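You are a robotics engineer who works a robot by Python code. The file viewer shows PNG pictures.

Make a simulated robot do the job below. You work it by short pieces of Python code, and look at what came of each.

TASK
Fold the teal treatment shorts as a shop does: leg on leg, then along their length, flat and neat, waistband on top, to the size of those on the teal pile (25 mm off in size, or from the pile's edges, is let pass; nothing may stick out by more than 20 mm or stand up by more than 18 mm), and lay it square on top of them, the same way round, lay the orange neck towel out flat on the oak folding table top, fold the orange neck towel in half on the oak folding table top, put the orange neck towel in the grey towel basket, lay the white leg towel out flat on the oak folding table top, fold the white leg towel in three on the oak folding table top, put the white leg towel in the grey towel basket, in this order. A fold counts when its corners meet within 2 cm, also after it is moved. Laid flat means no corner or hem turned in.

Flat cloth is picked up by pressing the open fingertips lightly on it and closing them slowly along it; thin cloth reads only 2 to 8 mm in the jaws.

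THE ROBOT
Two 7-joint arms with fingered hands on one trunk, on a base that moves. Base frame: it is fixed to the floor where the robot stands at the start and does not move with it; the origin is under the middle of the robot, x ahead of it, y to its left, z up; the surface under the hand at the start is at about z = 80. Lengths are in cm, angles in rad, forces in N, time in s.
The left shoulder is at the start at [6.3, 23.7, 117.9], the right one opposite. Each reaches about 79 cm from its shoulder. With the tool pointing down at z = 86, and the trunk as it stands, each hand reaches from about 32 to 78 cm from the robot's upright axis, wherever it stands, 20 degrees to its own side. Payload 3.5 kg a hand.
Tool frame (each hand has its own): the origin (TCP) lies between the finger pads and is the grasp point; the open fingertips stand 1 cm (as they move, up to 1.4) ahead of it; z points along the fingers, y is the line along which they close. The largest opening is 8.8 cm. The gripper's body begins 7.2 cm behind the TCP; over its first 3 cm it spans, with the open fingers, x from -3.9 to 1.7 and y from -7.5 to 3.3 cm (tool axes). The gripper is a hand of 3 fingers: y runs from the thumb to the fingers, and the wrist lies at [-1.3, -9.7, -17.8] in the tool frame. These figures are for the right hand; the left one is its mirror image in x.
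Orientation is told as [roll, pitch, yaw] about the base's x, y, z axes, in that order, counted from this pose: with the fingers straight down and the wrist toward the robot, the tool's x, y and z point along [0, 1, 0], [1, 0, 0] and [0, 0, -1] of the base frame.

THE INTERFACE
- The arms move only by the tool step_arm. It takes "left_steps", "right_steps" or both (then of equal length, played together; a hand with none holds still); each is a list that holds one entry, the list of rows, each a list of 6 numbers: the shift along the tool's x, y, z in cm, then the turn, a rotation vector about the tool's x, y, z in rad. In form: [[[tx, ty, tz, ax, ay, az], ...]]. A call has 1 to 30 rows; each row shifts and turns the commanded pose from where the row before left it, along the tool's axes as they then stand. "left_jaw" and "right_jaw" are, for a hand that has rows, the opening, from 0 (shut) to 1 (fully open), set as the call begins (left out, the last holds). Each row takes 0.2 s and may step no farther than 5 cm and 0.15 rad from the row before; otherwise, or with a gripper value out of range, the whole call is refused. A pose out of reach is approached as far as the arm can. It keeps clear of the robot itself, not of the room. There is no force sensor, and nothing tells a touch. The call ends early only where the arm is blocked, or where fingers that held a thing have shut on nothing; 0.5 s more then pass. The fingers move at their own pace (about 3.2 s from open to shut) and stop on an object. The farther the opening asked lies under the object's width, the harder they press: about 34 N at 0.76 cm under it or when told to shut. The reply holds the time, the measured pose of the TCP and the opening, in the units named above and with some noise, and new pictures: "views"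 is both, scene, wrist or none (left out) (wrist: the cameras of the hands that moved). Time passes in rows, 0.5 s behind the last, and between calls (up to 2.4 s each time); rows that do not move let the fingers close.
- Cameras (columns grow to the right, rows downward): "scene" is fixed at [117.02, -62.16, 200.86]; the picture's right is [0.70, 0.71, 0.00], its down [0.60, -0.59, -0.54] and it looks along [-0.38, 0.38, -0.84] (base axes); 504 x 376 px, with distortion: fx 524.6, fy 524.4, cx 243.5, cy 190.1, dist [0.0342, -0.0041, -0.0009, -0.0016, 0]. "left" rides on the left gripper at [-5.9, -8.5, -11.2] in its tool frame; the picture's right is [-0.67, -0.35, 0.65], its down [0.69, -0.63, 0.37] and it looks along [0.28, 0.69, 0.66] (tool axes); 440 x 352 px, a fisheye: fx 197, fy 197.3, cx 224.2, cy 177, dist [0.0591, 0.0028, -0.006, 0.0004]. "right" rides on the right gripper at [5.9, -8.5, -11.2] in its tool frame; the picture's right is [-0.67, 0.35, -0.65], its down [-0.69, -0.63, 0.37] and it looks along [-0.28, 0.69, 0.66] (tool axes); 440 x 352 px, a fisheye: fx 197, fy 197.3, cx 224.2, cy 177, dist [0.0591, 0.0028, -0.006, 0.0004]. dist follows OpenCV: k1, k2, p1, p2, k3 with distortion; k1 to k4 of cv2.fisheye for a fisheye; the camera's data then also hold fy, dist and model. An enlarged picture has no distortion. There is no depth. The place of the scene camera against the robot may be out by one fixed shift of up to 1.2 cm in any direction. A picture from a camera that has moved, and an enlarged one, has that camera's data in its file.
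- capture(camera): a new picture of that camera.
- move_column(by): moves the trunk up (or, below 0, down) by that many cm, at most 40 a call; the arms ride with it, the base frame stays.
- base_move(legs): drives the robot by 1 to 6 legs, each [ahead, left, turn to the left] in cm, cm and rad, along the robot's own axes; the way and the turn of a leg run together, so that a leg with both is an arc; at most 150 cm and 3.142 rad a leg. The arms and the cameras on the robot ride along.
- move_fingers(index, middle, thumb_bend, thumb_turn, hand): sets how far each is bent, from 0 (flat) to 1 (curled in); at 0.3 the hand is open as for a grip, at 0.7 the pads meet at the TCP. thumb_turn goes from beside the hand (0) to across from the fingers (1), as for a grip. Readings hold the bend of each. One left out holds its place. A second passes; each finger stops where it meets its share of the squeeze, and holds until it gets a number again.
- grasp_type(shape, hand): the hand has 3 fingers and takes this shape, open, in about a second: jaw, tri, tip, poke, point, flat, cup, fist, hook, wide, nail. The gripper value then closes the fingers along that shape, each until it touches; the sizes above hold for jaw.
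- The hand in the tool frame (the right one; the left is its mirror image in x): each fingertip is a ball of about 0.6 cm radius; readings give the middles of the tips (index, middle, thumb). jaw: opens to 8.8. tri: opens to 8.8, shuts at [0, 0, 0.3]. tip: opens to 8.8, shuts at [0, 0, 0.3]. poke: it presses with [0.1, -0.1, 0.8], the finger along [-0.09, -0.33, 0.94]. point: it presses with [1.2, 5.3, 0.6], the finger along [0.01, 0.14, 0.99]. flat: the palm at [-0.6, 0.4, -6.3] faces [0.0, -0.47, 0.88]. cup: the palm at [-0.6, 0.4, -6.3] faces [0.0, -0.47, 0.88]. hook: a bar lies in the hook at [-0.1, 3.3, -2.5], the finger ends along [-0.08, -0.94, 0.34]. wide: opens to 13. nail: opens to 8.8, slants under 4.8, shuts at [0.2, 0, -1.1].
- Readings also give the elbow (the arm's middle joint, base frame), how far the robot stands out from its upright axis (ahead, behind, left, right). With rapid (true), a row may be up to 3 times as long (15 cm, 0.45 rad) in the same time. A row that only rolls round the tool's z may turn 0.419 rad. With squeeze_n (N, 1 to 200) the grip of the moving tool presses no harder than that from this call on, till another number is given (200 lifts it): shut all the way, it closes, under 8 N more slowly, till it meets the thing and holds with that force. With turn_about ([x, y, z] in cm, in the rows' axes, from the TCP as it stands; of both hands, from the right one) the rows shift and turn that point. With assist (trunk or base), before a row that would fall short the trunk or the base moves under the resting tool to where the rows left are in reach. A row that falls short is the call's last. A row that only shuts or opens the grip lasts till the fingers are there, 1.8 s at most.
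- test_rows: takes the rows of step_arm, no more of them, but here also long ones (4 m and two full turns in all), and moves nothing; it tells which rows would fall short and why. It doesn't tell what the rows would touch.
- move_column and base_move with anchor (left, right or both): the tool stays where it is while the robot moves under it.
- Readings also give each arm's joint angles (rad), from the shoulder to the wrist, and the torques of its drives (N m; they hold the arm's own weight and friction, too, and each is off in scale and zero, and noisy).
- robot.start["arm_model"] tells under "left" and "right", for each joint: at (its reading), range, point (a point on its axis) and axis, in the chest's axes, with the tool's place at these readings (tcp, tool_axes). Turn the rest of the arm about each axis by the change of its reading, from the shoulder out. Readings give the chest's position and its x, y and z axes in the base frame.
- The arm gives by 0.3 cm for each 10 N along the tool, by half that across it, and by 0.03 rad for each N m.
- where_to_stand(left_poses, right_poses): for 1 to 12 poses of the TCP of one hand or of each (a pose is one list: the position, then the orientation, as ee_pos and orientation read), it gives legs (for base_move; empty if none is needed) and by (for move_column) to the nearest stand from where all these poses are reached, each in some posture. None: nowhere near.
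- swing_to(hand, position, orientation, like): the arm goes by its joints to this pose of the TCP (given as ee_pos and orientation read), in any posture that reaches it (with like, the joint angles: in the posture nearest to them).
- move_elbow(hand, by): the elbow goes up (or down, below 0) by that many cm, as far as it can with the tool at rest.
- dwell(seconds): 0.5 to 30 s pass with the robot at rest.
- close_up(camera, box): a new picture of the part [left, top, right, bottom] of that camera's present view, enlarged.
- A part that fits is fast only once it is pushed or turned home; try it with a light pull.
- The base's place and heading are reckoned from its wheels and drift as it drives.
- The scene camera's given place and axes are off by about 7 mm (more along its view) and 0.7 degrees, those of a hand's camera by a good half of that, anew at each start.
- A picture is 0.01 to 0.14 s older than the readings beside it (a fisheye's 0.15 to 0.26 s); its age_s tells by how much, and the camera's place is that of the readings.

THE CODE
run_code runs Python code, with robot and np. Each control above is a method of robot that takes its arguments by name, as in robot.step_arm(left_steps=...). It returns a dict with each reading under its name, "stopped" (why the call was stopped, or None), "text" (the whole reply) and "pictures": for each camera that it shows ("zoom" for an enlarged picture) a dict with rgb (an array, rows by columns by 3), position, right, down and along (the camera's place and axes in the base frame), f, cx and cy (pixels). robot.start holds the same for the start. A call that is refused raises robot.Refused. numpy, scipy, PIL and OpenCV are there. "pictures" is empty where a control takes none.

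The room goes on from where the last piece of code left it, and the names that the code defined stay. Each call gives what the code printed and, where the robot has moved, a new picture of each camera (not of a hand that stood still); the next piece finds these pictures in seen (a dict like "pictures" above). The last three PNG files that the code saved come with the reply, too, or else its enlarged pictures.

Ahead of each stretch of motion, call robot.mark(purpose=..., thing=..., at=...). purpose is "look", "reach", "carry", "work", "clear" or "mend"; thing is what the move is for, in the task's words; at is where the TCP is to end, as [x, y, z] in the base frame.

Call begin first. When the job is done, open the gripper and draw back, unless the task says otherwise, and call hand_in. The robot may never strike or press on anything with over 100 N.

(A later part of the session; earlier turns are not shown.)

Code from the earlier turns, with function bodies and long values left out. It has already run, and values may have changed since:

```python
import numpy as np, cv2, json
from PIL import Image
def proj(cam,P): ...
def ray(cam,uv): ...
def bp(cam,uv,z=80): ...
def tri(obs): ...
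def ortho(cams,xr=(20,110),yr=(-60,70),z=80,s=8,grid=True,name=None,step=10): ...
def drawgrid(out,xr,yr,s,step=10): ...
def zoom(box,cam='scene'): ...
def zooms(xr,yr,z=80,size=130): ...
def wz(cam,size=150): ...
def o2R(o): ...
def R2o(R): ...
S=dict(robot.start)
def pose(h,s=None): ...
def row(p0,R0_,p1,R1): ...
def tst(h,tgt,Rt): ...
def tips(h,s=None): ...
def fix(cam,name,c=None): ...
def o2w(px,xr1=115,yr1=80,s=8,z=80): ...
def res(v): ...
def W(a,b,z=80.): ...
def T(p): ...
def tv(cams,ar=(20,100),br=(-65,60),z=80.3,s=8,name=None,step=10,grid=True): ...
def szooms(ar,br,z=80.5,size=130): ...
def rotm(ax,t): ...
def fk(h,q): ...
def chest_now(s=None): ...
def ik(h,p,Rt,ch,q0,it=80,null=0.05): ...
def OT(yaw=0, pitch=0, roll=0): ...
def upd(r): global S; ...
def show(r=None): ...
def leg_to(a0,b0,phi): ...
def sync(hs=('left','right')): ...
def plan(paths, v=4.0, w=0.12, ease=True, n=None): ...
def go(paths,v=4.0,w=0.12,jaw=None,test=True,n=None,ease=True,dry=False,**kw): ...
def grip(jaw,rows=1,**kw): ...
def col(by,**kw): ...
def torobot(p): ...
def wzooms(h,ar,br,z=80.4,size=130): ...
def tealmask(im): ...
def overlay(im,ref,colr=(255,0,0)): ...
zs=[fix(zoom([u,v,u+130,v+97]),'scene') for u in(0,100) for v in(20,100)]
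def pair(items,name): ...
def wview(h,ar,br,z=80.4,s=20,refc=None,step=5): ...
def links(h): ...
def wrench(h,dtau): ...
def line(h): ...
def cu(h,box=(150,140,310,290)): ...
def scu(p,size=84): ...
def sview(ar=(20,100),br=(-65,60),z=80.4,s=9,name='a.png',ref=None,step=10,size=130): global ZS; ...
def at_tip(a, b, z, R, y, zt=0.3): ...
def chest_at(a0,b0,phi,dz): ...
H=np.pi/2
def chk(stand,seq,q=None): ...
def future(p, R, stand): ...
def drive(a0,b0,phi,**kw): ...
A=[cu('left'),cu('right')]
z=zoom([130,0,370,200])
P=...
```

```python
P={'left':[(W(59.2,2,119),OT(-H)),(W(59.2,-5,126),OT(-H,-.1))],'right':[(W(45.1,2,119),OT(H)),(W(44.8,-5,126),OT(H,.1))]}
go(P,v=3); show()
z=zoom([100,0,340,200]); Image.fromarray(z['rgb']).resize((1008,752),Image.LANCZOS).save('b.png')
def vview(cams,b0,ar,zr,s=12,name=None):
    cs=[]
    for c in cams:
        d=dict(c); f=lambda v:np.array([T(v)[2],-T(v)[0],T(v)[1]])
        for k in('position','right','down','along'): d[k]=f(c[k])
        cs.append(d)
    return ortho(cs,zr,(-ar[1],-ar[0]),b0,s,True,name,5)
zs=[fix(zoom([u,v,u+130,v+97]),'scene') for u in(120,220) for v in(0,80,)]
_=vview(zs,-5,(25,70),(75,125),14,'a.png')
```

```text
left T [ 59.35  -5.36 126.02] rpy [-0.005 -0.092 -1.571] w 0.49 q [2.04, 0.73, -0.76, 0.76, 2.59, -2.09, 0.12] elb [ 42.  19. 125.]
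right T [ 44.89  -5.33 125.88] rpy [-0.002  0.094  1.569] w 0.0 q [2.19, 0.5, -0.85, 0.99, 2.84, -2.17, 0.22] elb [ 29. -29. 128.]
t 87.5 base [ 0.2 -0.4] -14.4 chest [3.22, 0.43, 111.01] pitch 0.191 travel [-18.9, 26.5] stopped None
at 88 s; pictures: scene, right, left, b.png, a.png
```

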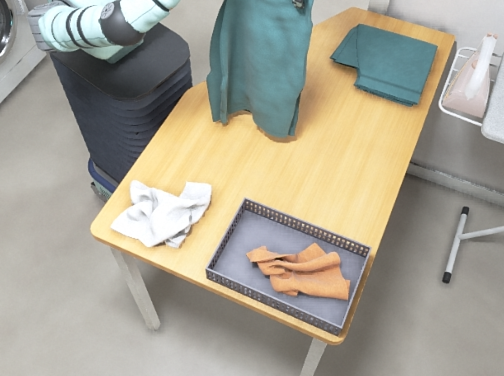

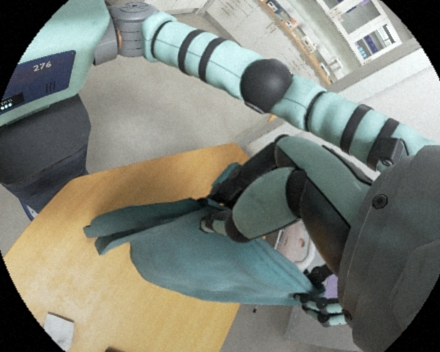

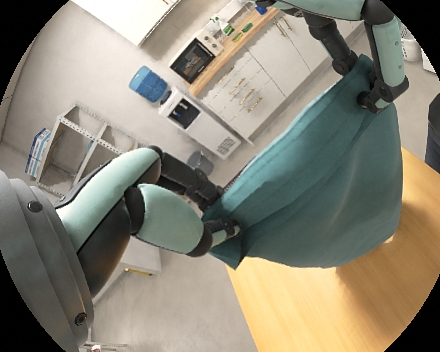

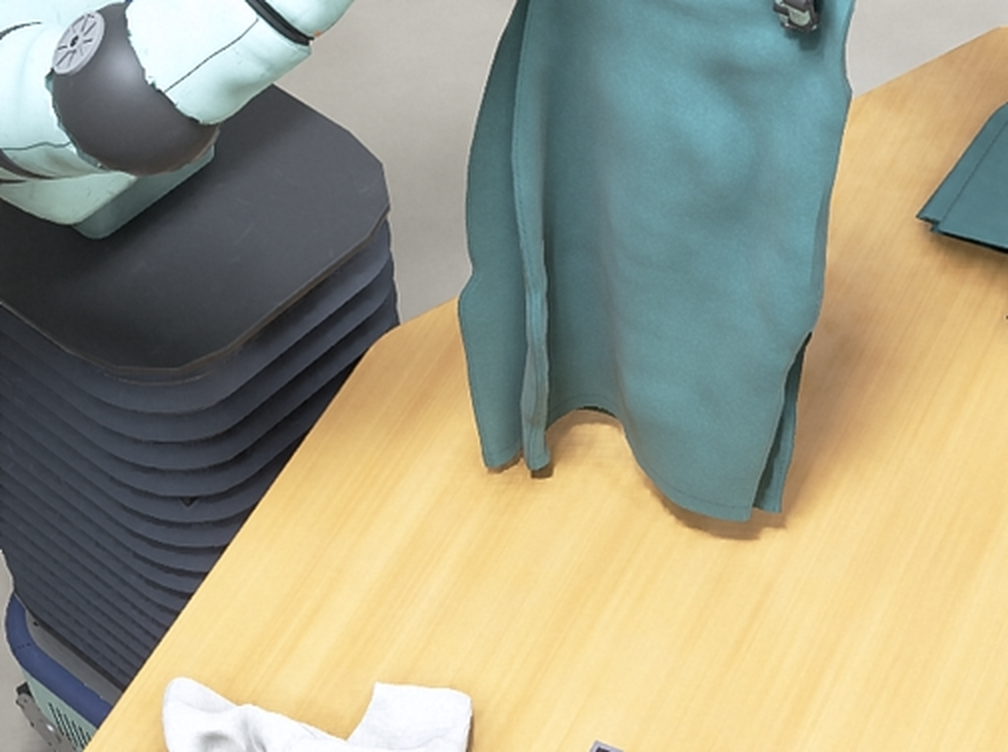

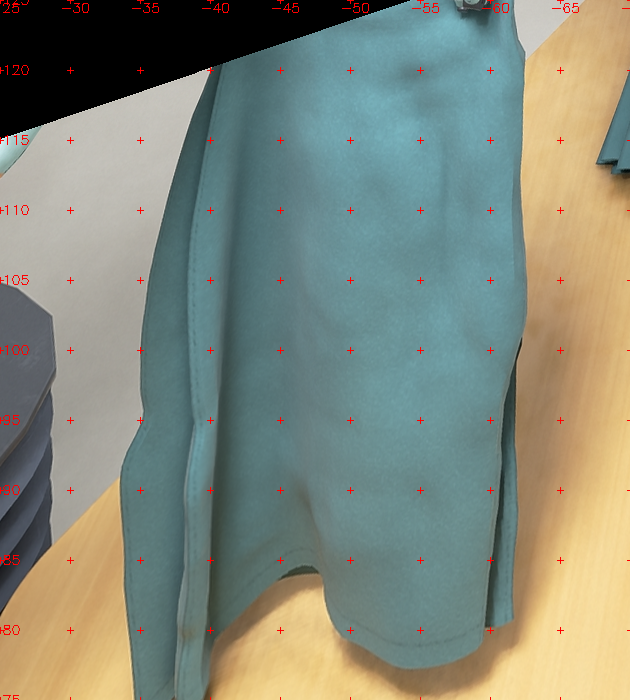

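```python
P={'left':[(W(59.2,1,124.5),OT(-H,-.05)),(W(59.2,9,116),OT(-H)),(W(59.2,14,108),OT(-H))],'right':[(W(45,1,123),OT(H,.05)),(W(45,9.5,114.5),OT(H)),(W(45,15,107),OT(H))]}
go(P,v=2); show()
_=sview((20,72),(-40,35),80.6,14,step=5)
z=zoom([130,0,370,200]); Image.fromarray(z['rgb']).resize((1008,752),Image.LANCZOS).save('b.png')
```

```text
left T [ 59.42  13.89 107.98] rpy [-0.005  0.002 -1.571] w 0.49 q [1.34, 1.23, -0.56, 1.43, 2.6, -1.96, -0.08] elb [ 39.  38. 113.]
right T [ 45.14  14.78 106.95] rpy [0.002 0.002 1.569] w 0.0 q [1.92, 0.03, -0.88, 1.06, 2.16, -1.58, 0.07] elb [ 32. -19. 116.]
t 94.1 base [ 0.2 -0.4] -14.4 chest [3.17, 0.69, 110.99] pitch 0.191 travel [-18.9, 26.5] stopped None
at 95 s; pictures: scene, right, left, a.png, b.png
```

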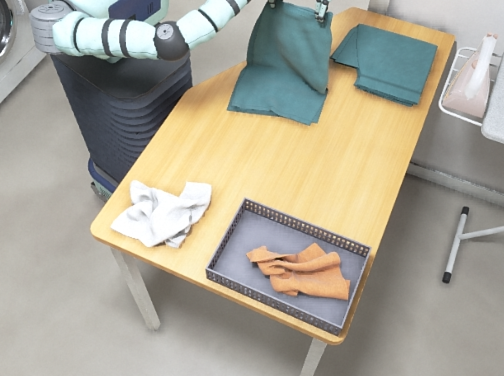

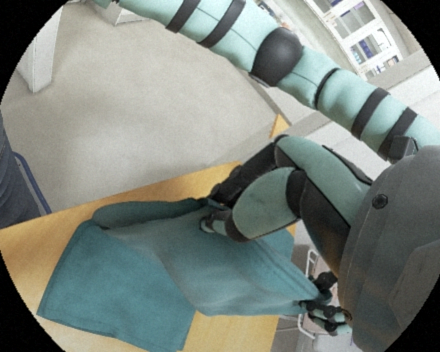

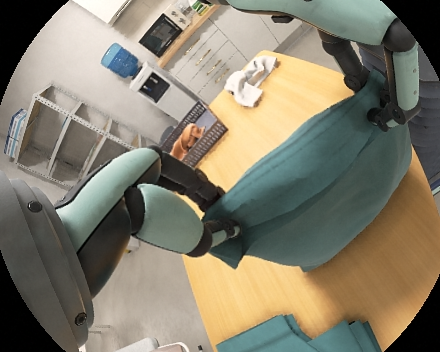

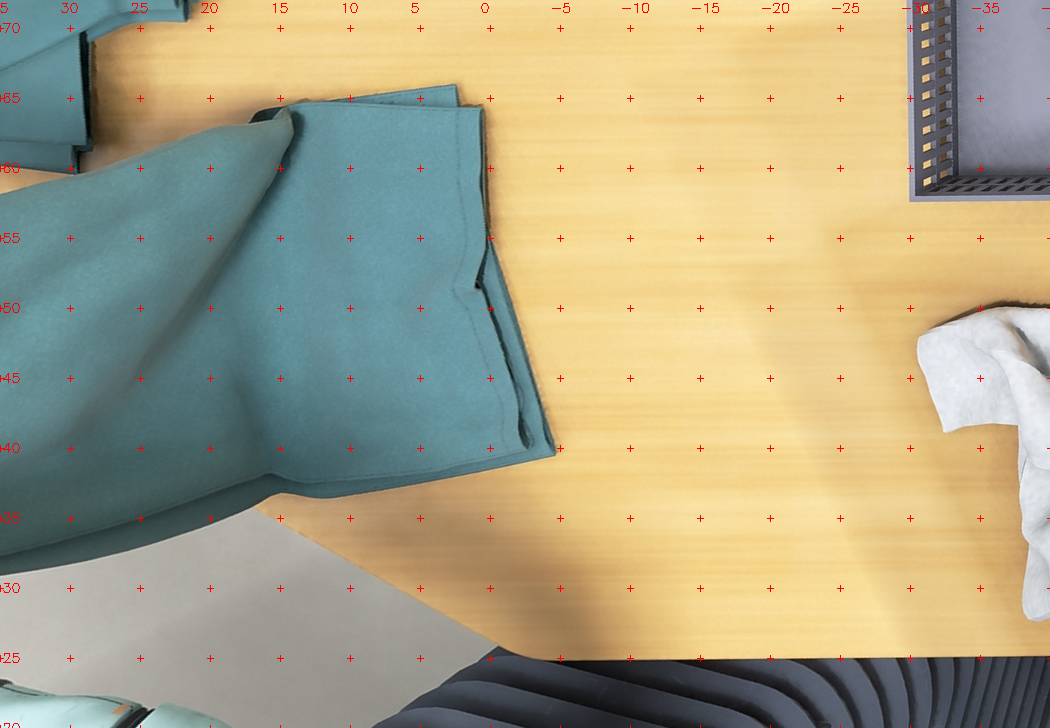

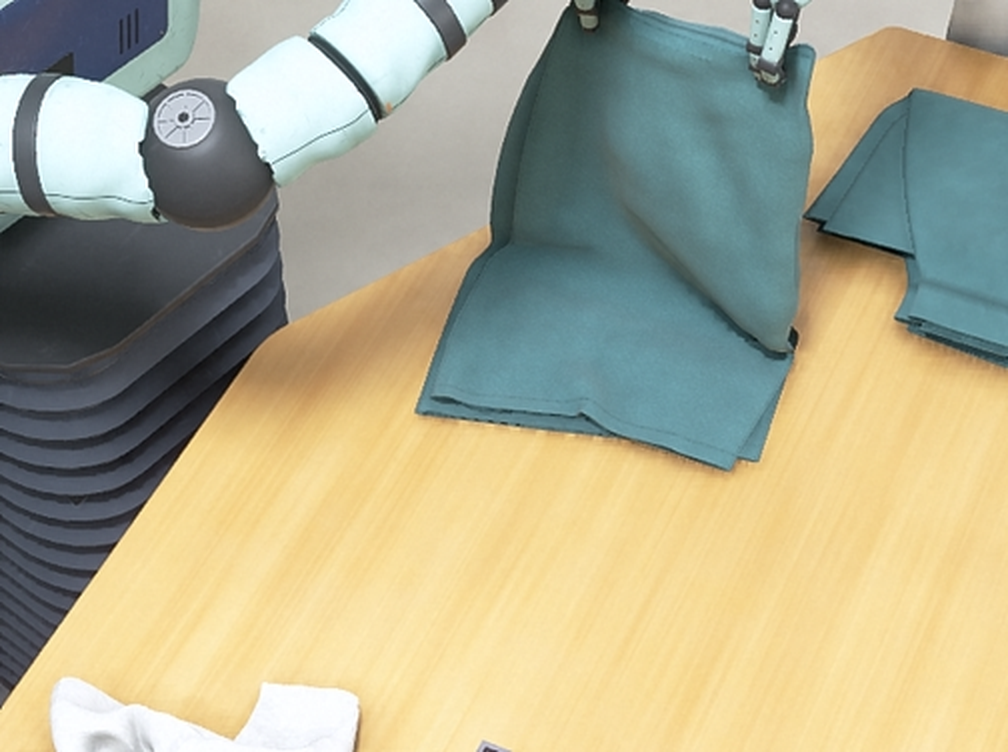

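```python
ga=np.radians(15); O=np.array([39.5,-4.7]); e1=np.array([np.cos(ga),np.sin(ga)]); eu=np.array([-np.sin(ga),np.cos(ga)])
def G(l,u,z): p=O+l*e1+u*eu; return W(p[0],p[1],z)
P={'left':[(G(28.5,22,104.3),OT(-H+ga))],'right':[(G(14.4,22,104.3),OT(H+ga))]}
go(P,v=1.8); show()
_=sview((25,77),(-25,40),80.6,14,step=5)
z=zoom([170,0,370,160]); Image.fromarray(z['rgb']).resize((1008,752),Image.LANCZOS).save('b.png')
```

```text
TEST 8 right hand would fall short: row 3, 4, 5, 6, 7, 8 (row 3: the arm would meet the robot's body; short by 0.7 cm and 0.035 rad; no clear posture reaches the last pose from here; it does with the base 7.1 cm ahead and 7.1 to the left; it does with the tool turned by [0.506, -0.105, 0.0] rad about the base axes; with assist the robot looks for a place from which the rows are in reach)
left fingertips at the last pose, as now bent (base frame): [[50.2, 41.7, 103.8], [51.1, 42.6, 104.0], [49.5, 43.4, 104.0]]
right fingertips at the last pose, as now bent (base frame): [[37.7, 34.9, 103.8], [39.0, 35.9, 103.9], [39.2, 34.1, 103.9]]
Traceback (most recent call last):
  File "code43", line 5, in <module>
    go(P,v=1.8); show()
    ~~^^^^^^^^^
  File "code13", line 29, in go
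    if 'fall short' in t: raise Exception('short')
                          ^^^^^^^^^^^^^^^^^^^^^^^^
Exception: short
at 95 s; pictures: scene
```

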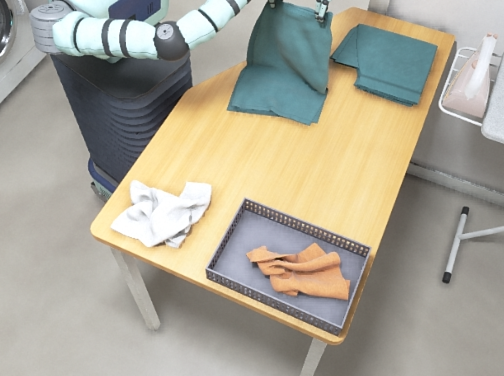

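```python
drive(4.5,13.5,-9,anchor='both'); show()
go(P,v=1.8); show()
_=sview((25,77),(-25,40),80.6,14,step=5)
z=zoom([170,0,370,160]); Image.fromarray(z['rgb']).resize((1008,752),Image.LANCZOS).save('b.png')
```

```text
left T [ 59.41  13.91 107.97] rpy [-0.007  0.005 -1.571] w 0.46 q [1.56, 0.86, -0.72, 1.48, 2.35, -1.79, 0.13] elb [ 46.  45. 113.]
right T [ 45.11  14.85 106.84] rpy [ 0.005 -0.002  1.576] w 0.0 q [1.67, 0.59, -0.84, 1.77, 2.26, -1.61, 0.3] elb [ 38. -20. 113.]
t 99.0 base [ 4.6 14.1] -9.0 chest [2.61, 15.35, 110.99] pitch 0.191 travel [-18.9, 26.6] stopped None
left T [ 61.33  24.03 104.27] rpy [ 0.    -0.005 -1.315] w 0.46 q [1.33, 1.12, -0.63, 1.65, 2.26, -1.66, 0.15] elb [ 42.  53. 111.]
right T [ 47.76  20.4  104.25] rpy [0.    0.003 1.83 ] w 0.0 q [1.7, 0.35, -0.86, 1.45, 2.32, -1.7, -0.02] elb [ 40. -13. 112.]
t 101.0 base [ 4.6 14.1] -9.0 chest [2.59, 15.48, 110.98] pitch 0.191 travel [-18.9, 26.6] stopped None
at 102 s; pictures: scene, right, left, a.png, b.png
```

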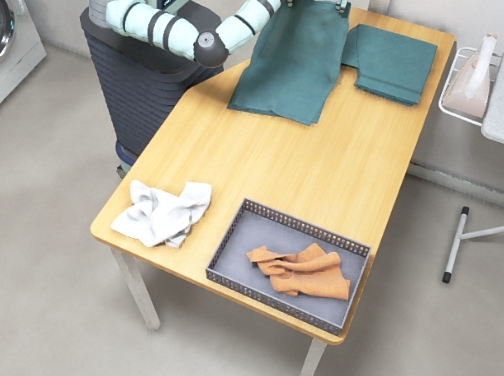

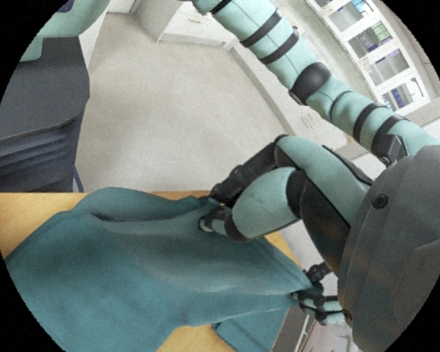

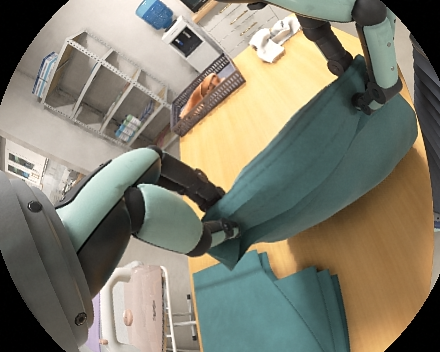

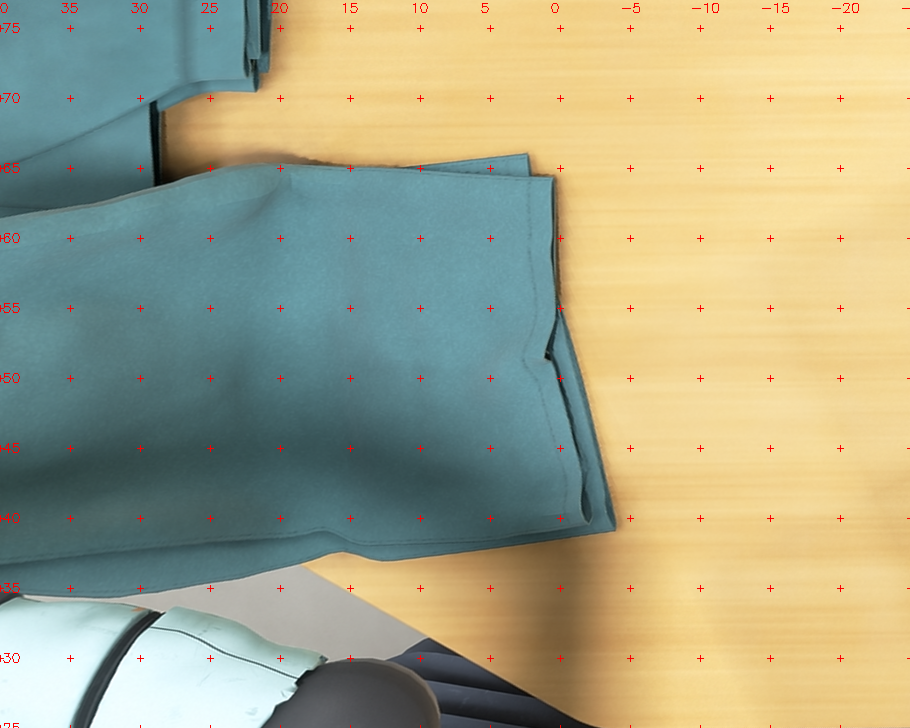

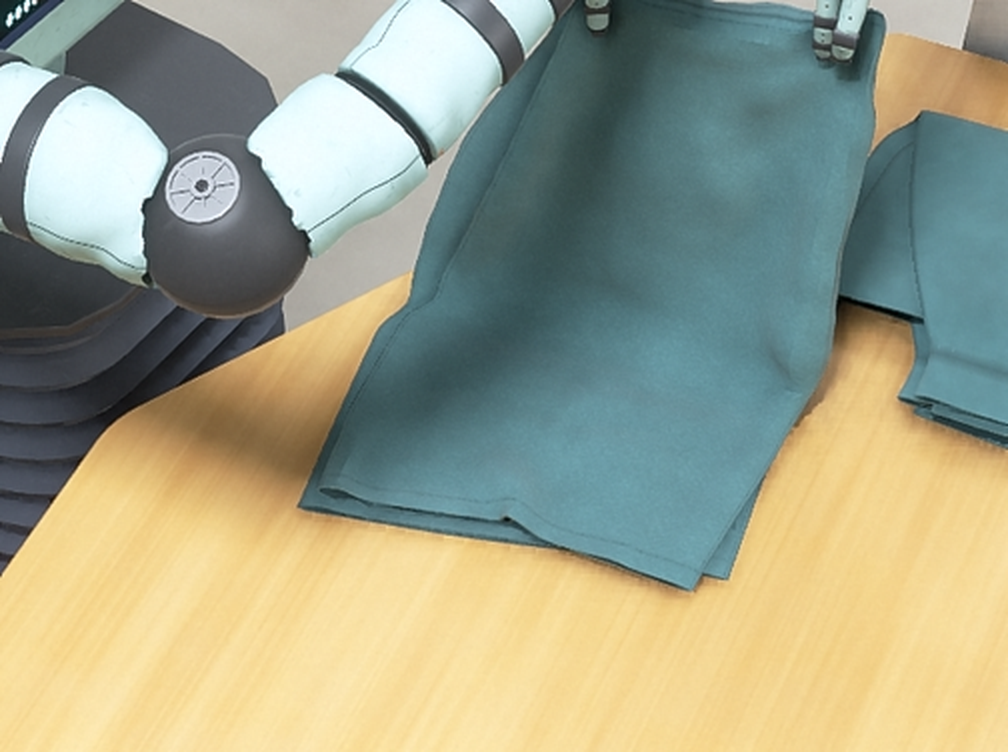

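```python
ga=np.radians(13); O=np.array([39.1,-3.9]); e1=np.array([np.cos(ga),np.sin(ga)]); eu=np.array([-np.sin(ga),np.cos(ga)])
robot.mark(purpose='work',thing='teal treatment shorts',at=G(14.4,-.5,83.5).tolist())
wp=[(20,100,.0),(13,95.5,.1),(6,89.5,.2),(0.3,84,.3)]
P={'left':[(G(28.6,u,z),OT(-H+ga,t)) for u,z,t in wp],'right':[(G(14.4,u,z),OT(H+ga,-t)) for u,z,t in wp]}
go(P,v=2); show()
_=sview((25,77),(-25,40),81,14,step=5)
z=zoom([170,20,370,180]); Image.fromarray(z['rgb']).resize((1008,752),Image.LANCZOS).save('b.png')
```

```text
left T [66.95  2.55 83.93] rpy [ 0.     0.304 -1.348] w 0.38 q [1.57, 0.17, -0.94, 0.52, 1.77, -1.49, -0.18] elb [ 44.  25. 106.]
right T [53.07 -0.53 83.97] rpy [ 0.    -0.302  1.794] w 0.0 q [1.03, 0.62, -0.65, 1.33, 2.4, -1.74, -0.77] elb [ 31. -26.  96.]
t 105.9 base [ 4.6 14.1] -9.0 chest [2.67, 15.2, 110.98] pitch 0.191 travel [-18.9, 26.6] stopped None
at 106 s; pictures: scene, right, left, a.png, b.png
```

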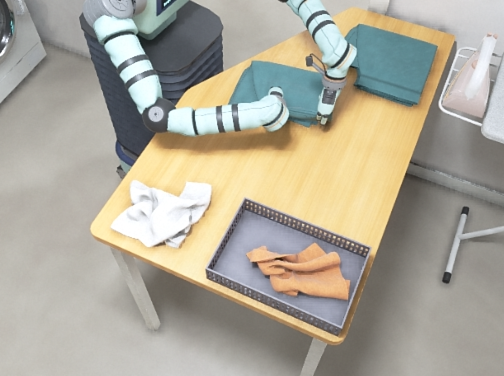

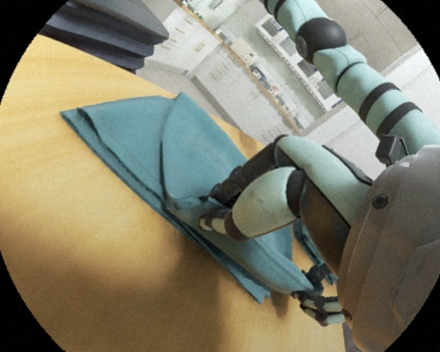

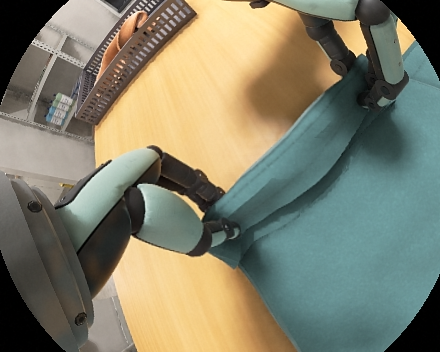

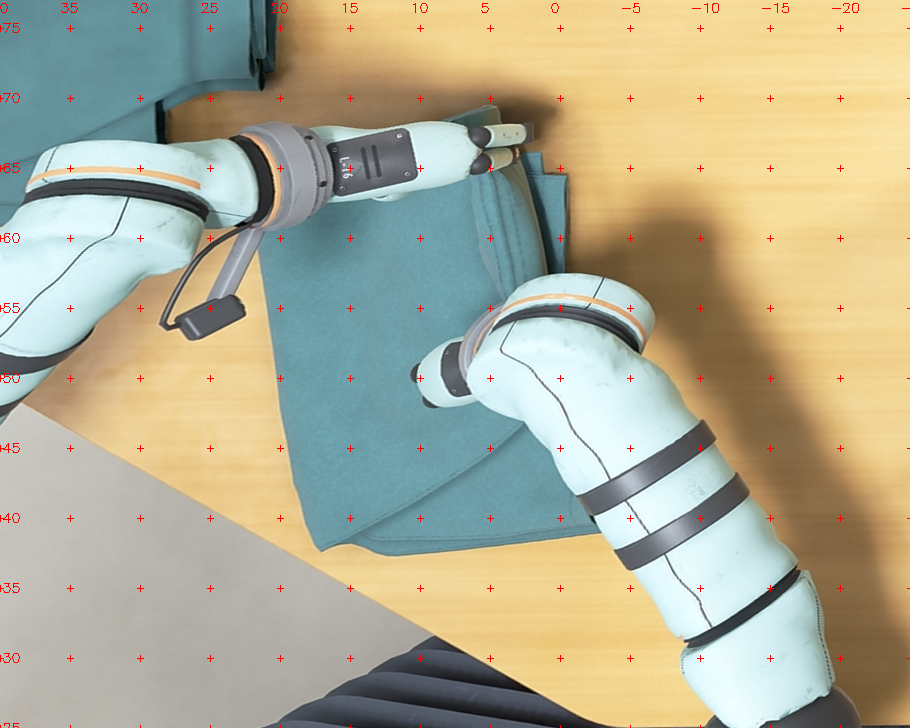

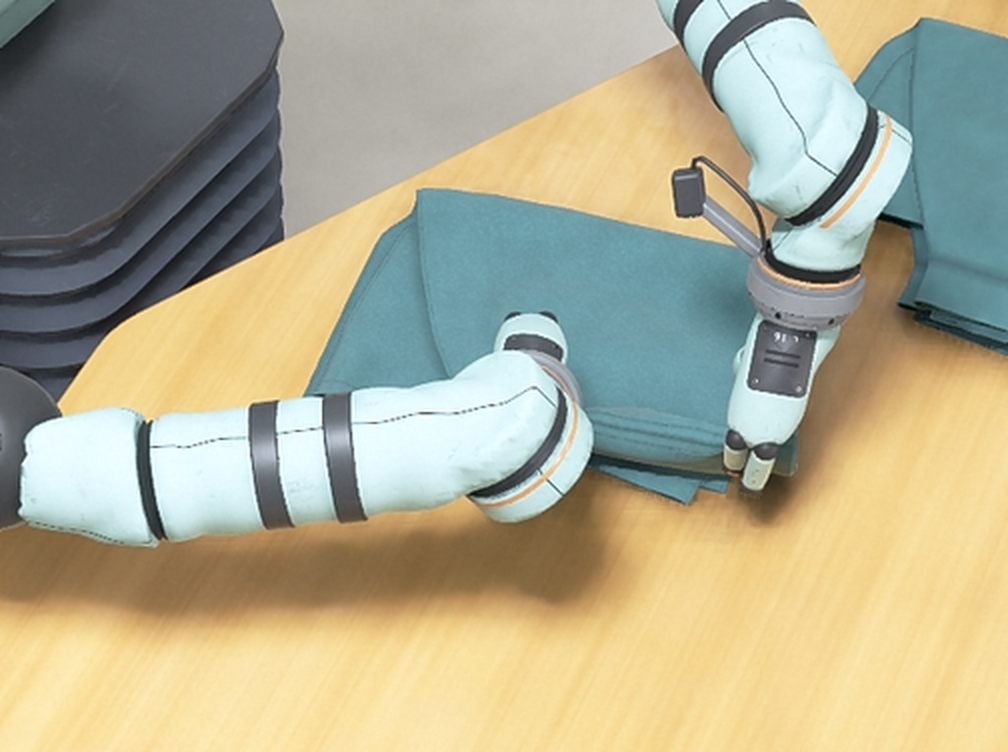

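```python
P={'left':[(G(28.6,.6,82.8),OT(-H+ga,.2))],'right':[(G(14.4,.6,82.8),OT(H+ga,-.2))]}
go(P,v=1)
robot.mark(purpose='clear',thing='teal treatment shorts',at=G(8,14,92).tolist())
grip({'left':.6,'right':.6})
P={'left':[(G(28.6,0,88),OT(-H+ga,.1)),(G(28.6,14,93),OT(-H+ga))],'right':[(G(14.4,0,88),OT(H+ga,-.1)),(G(7,14,93),OT(H+ga))]}
go(P,v=3); show()
_=sview((25,77),(-25,40),81,14,step=5)
z=zoom([170,20,370,180]); Image.fromarray(z['rgb']).resize((1008,752),Image.LANCZOS).save('b.png')
```

```text
left T [63.78 16.26 93.01] rpy [-0.002  0.    -1.346] w 5.32 q [1.24, 0.83, -0.72, 1.51, 1.95, -1.49, 0.03] elb [ 44.  47. 104.]
right T [42.82 11.49 93.04] rpy [0.003 0.002 1.794] w 5.32 q [1.3, 0.59, -0.88, 1.91, 2.11, -1.6, -0.01] elb [ 36. -23. 102.]
t 111.6 base [ 4.6 14.1] -9.0 chest [2.61, 15.35, 110.96] pitch 0.191 travel [-18.9, 26.6] stopped None
at 112 s; pictures: scene, right, left, a.png, b.png
```

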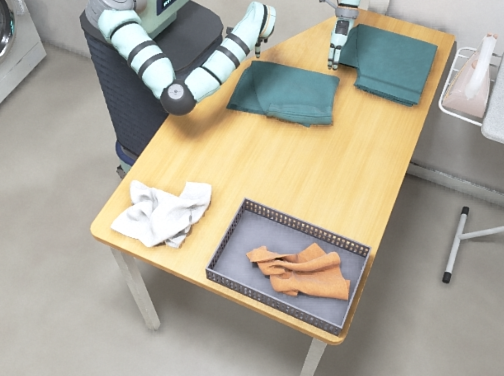

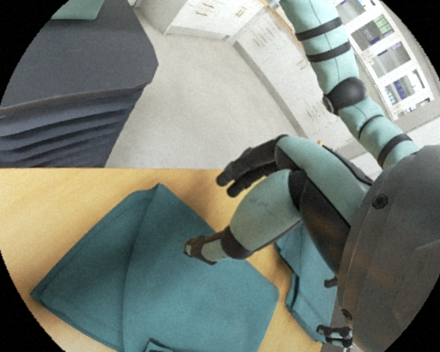

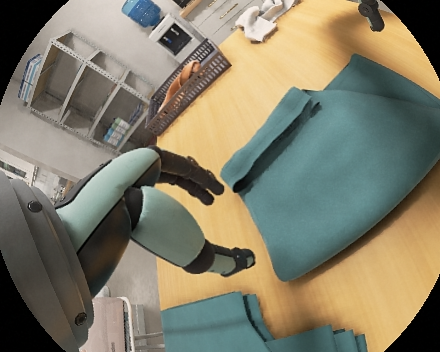

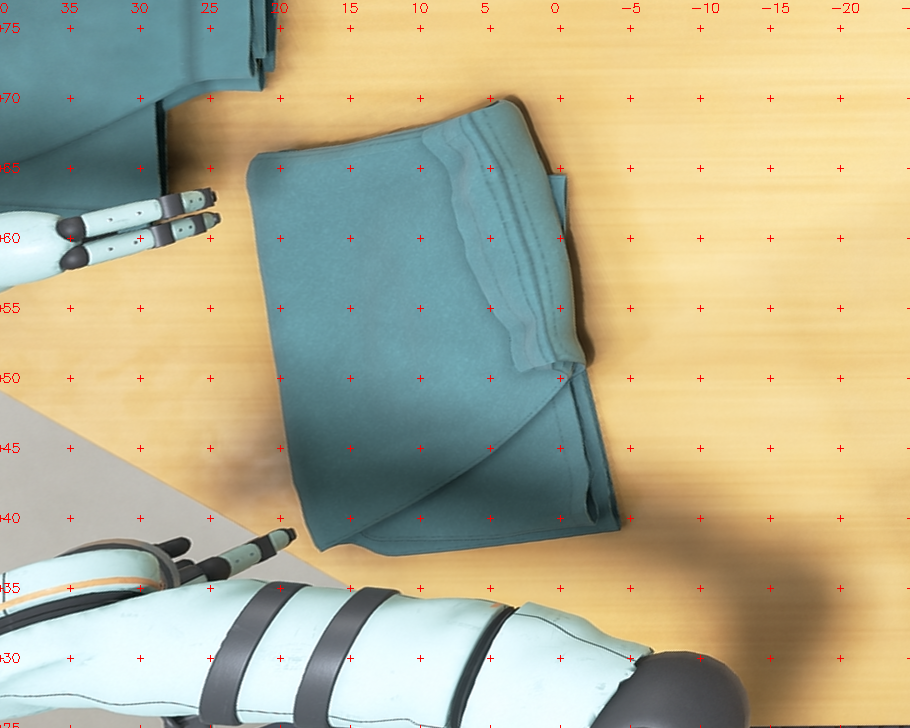

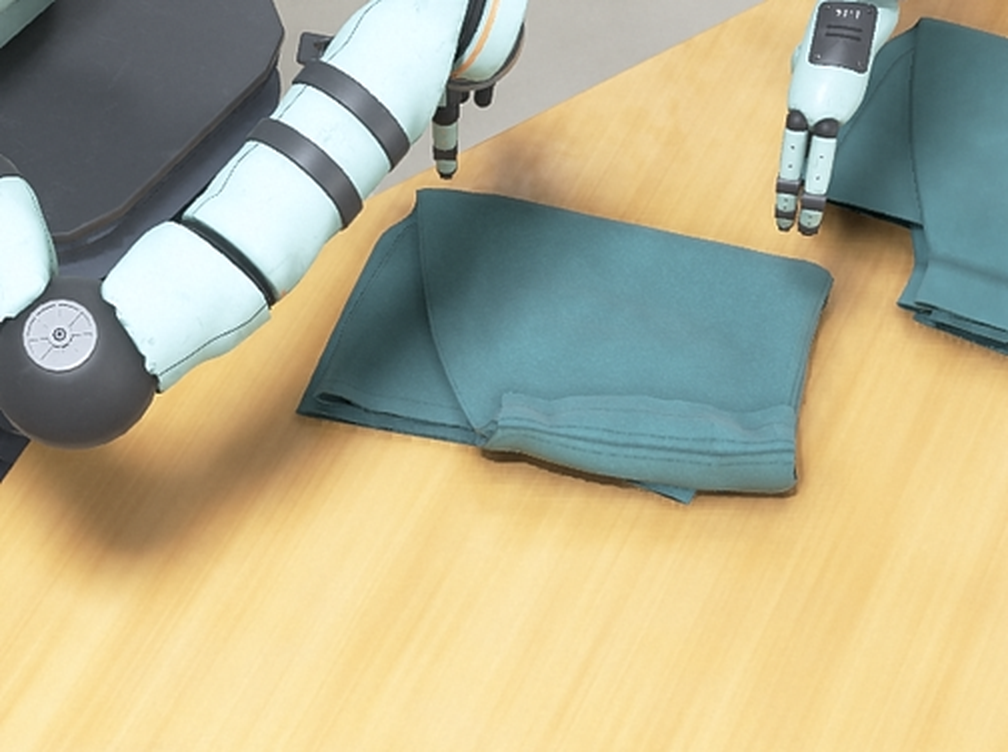

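```python
ZS2=ZS
pair([wview('left',(32,73),(-8,30),81,15,ZS2),wview('right',(32,73),(-8,30),81,15,ZS2)],'a.png')
pair([zoom([200,30,440,300],'left')['rgb'],zoom([100,150,220,260],'right')['rgb']],'b.png')
show()
```

```text
left T [63.78 16.26 93.01] rpy [-0.002  0.    -1.346] w 5.32 q [1.24, 0.83, -0.72, 1.51, 1.95, -1.49, 0.03] elb [ 44.  47. 104.]
right T [42.82 11.49 93.04] rpy [0.003 0.002 1.794] w 5.32 q [1.3, 0.59, -0.88, 1.91, 2.11, -1.6, -0.01] elb [ 36. -23. 102.]
t 111.6 base [ 4.6 14.1] -9.0 chest [2.61, 15.35, 110.96] pitch 0.191 travel [-18.9, 26.6] stopped None
at 112 s; pictures: a.png, b.png
```

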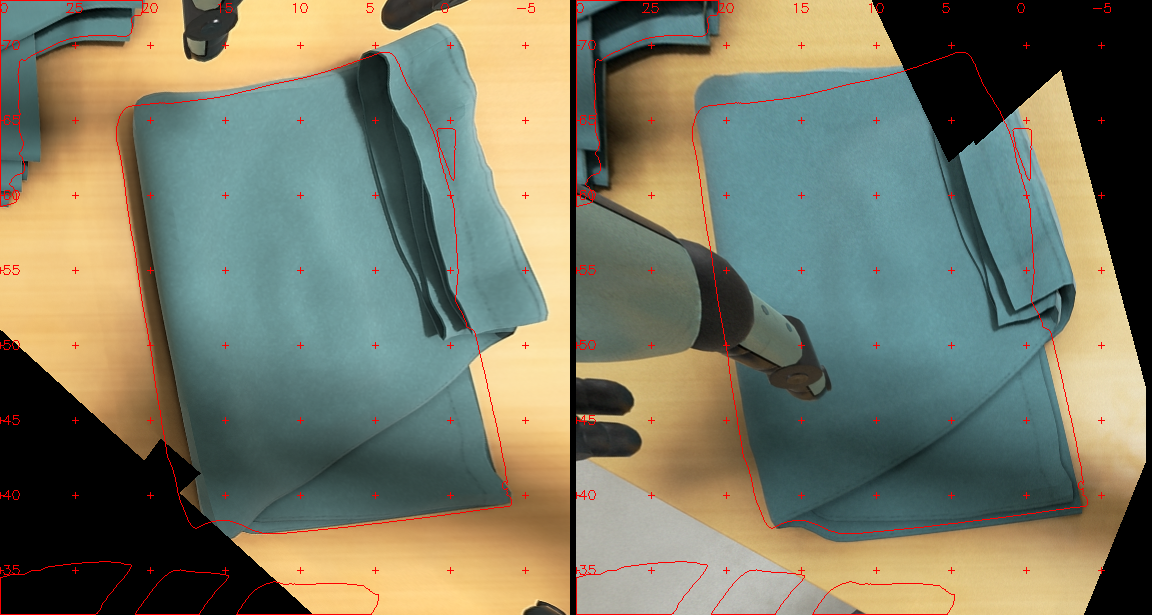

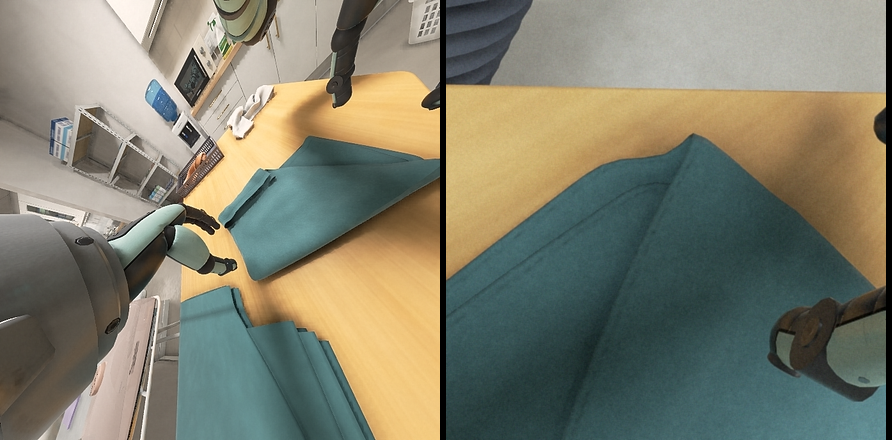

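```python
sync(); ga=np.radians(10.5)
robot.mark(purpose='reach',thing='teal treatment shorts',at=W(42.3,12.6,81.4).tolist())
pl,pr=(63.7,16.5),(42.3,12.6)
go({'left':[(W(*pl,87),OT(-H+ga)),(W(*pl,82.6),OT(-H+ga))],'right':[(W(*pr,87),OT(H+ga)),(W(*pr,82.6),OT(H+ga))]},v=2,jaw={'left':.7,'right':.7}); print(line('left')); print(line('right'))
go({'left':[(W(*pl,81.5),OT(-H+ga))],'right':[(W(*pr,81.5),OT(H+ga))]},v=.6,test=False); print(line('left')); print(line('right'))
pair([cu('left',(150,120,350,320)),cu('right',(100,120,300,300))],'a.png'); show()
```

```text
l z 82.63 dz 0.03 a 63.73 b 16.49 tq [13.53, 5.16, 5.12, 2.97, 0.08, 0.18, 0.15] tipz [82.35 82.19 82.4 ]
r z 82.59 dz -0.01 a 42.34 b 12.59 tq [12.46, 2.23, 5.42, 2.79, 0.14, 0.21, 0.05] tipz [82.34 82.29 82.41]
l z 81.71 dz 0.21 a 63.69 b 16.53 tq [10.86, 3.77, 3.45, 1.7, -0.19, -0.12, 0.03] tipz [81.43 81.29 81.57]
r z 81.74 dz 0.24 a 42.31 b 12.57 tq [8.83, 2.47, 2.49, 1.53, 0.01, -0.36, -0.02] tipz [81.51 81.5  81.53]
left T [63.69 16.53 81.71] rpy [ 0.002  0.003 -1.385] w 6.19 q [1.06, 0.72, -0.74, 1.4, 1.79, -1.33, -0.22] elb [42. 46. 98.]
right T [42.31 12.57 81.74] rpy [-0.005 -0.007  1.754] w 6.04 q [1.05, 0.5, -0.95, 1.84, 1.8, -1.49, -0.17] elb [ 32. -22.  94.]
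t 114.9 base [ 4.6 14.1] -9.0 chest [2.43, 15.3, 110.99] pitch 0.189 travel [-18.9, 26.6] stopped None
at 115 s; pictures: scene, right, left, a.png
```

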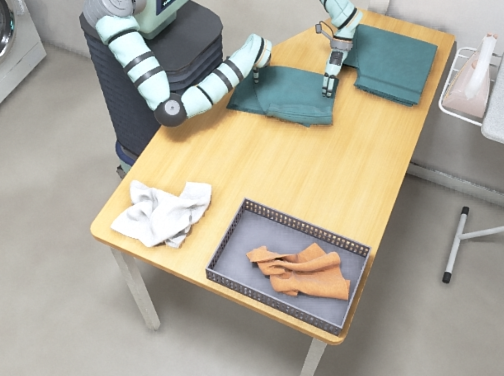

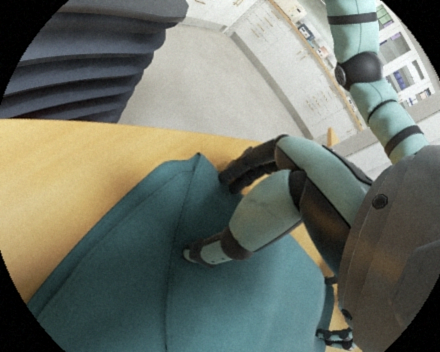

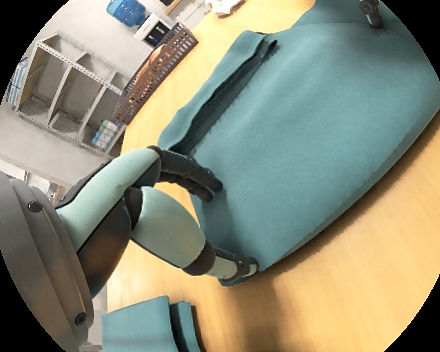

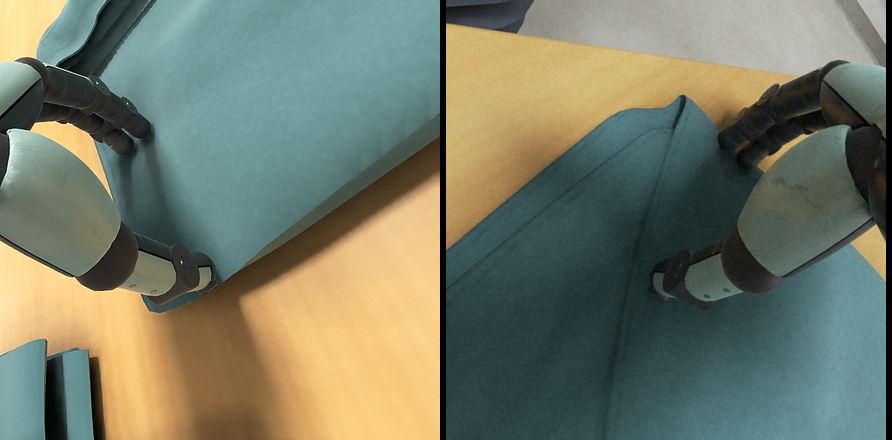

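```python
go({'left':[(W(*pl,81.5),OT(-H+ga))],'right':[(W(*pr,81.5),OT(H+ga))]},test=False,jaw={'left':0,'right':0},n=12,ease=False)
print(line('left')); print(line('right')); print(S['left_fingertips'],S['right_fingertips'],S['left_grip_width'],S['right_grip_width'])
A=[cu('left',(150,120,350,320)),cu('right',(100,120,300,300))]
robot.mark(purpose='carry',thing='teal treatment shorts',at=W(64,43,85).tolist())
go({'left':[(W(pl[0],pl[1]-.5,92),OT(-H+ga))],'right':[(W(pr[0],pr[1]-.5,92),OT(H+ga))]},v=2); show()
pair(A+[cu('left',(150,50,440,330))],'a.png')
z=zoom([170,10,370,170]); Image.fromarray(z['rgb']).resize((1008,752),Image.LANCZOS).save('b.png')
```

```text
l z 81.99 dz 0.49 a 63.65 b 16.30 tq [8.21, 6.11, 1.65, -0.01, -1.02, -1.35, 0.01] tipz [81.56 81.7  81.67]
r z 81.95 dz 0.45 a 42.28 b 12.53 tq [8.46, 3.2, 1.63, 0.79, -0.19, -0.57, -0.04] tipz [81.59 81.76 81.96]
[[-0.45, 0.5, 0.43], [0.86, 0.22, 0.29], [-0.32, -1.67, 0.31]] [[0.52, 0.69, 0.36], [-0.82, 1.06, 0.2], [-0.19, -0.73, -0.01]] 0.0 0.8
left T [63.72 16.02 91.96] rpy [ 0.     0.002 -1.386] w 0.0 q [1.23, 0.82, -0.72, 1.49, 1.95, -1.48, -0.03] elb [ 44.  47. 104.]
right T [42.33 11.97 92.01] rpy [-0.002  0.     1.755] w 0.34 q [1.27, 0.58, -0.89, 1.94, 2.03, -1.57, 0.03] elb [ 35. -23. 101.]
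t 122.3 base [ 4.6 14.1] -9.0 chest [2.6, 15.35, 111.02] pitch 0.19 travel [-18.9, 26.6] stopped None
at 123 s; pictures: scene, right, left, a.png, b.png
```

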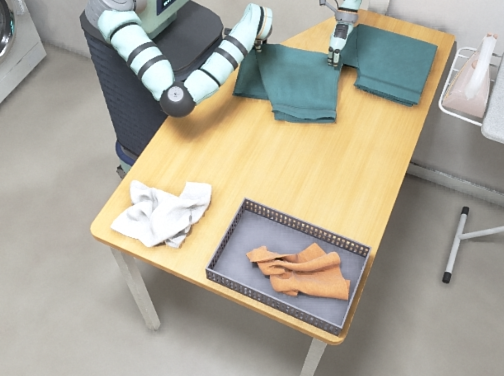

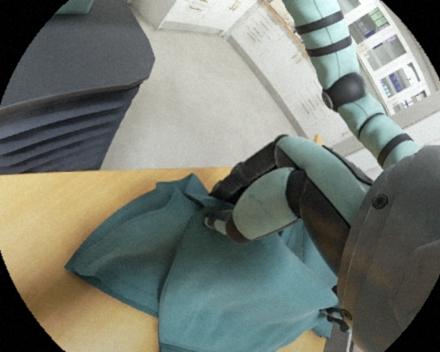

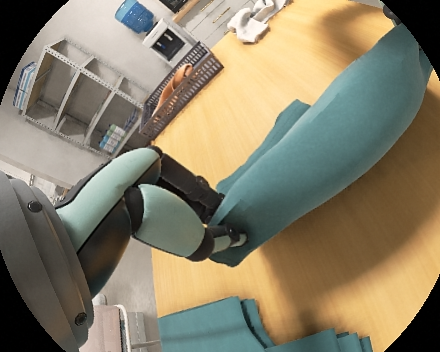

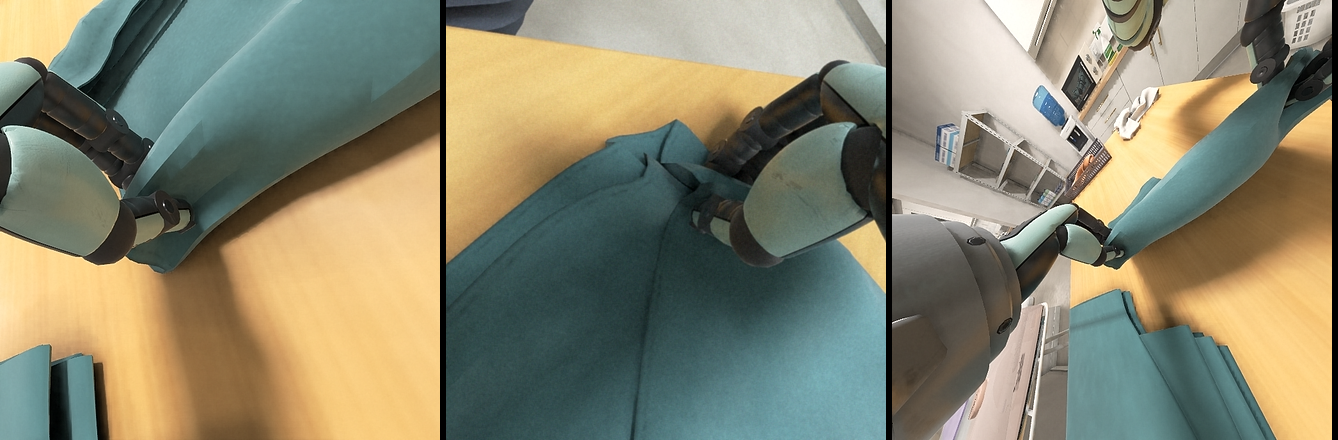

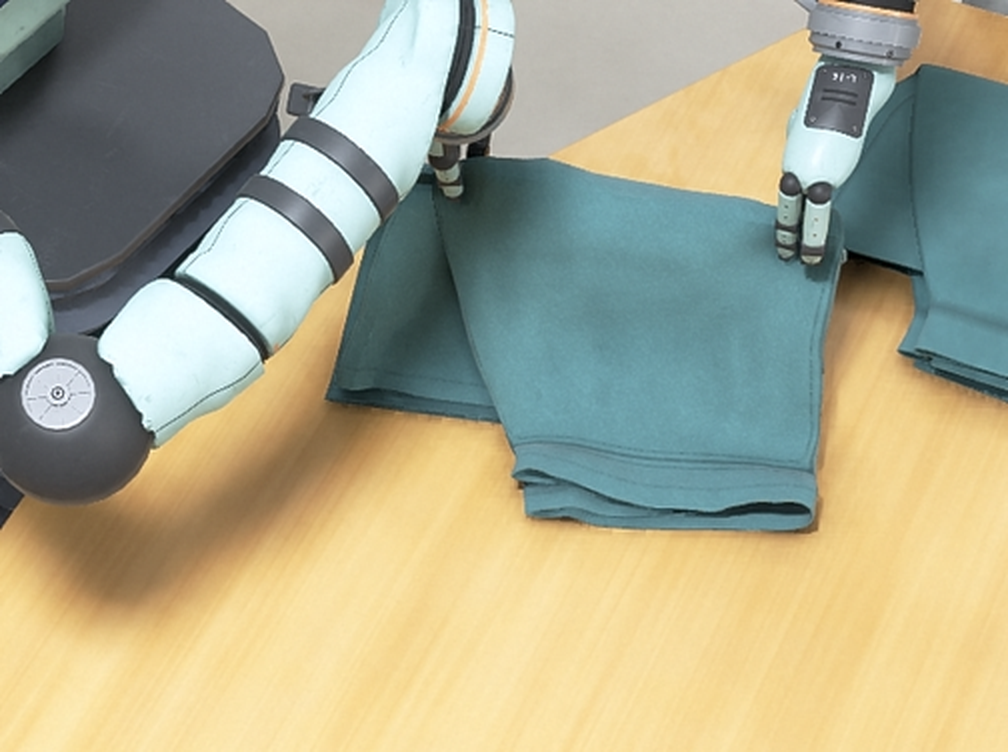

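```python
A=[cu('right',(110,140,290,320)),scu(pose('right')[0]-[0,0,4],84)['rgb']]
go({'left':[(W(pl[0],pl[1]-1.5,100),OT(-H+ga))],'right':[(W(pr[0],pr[1]-1.5,100),OT(H+ga))]},v=2); show()
pair(A+[cu('right',(90,140,290,340))],'a.png')
z=zoom([170,0,370,160]); Image.fromarray(z['rgb']).resize((1008,752),Image.LANCZOS).save('b.png')
```

```text
left T [63.67 14.98 99.97] rpy [ 0.     0.002 -1.386] w 0.0 q [1.4, 0.84, -0.73, 1.46, 2.09, -1.6, 0.09] elb [ 45.  46. 108.]
right T [ 42.33  11.   100.01] rpy [-0.002  0.     1.755] w 0.19 q [1.44, 0.65, -0.82, 1.94, 2.24, -1.64, 0.12] elb [ 36. -23. 107.]
t 124.3 base [ 4.6 14.1] -9.0 chest [2.64, 15.35, 110.93] pitch 0.192 travel [-18.9, 26.6] stopped None
at 125 s; pictures: scene, right, left, a.png, b.png
```

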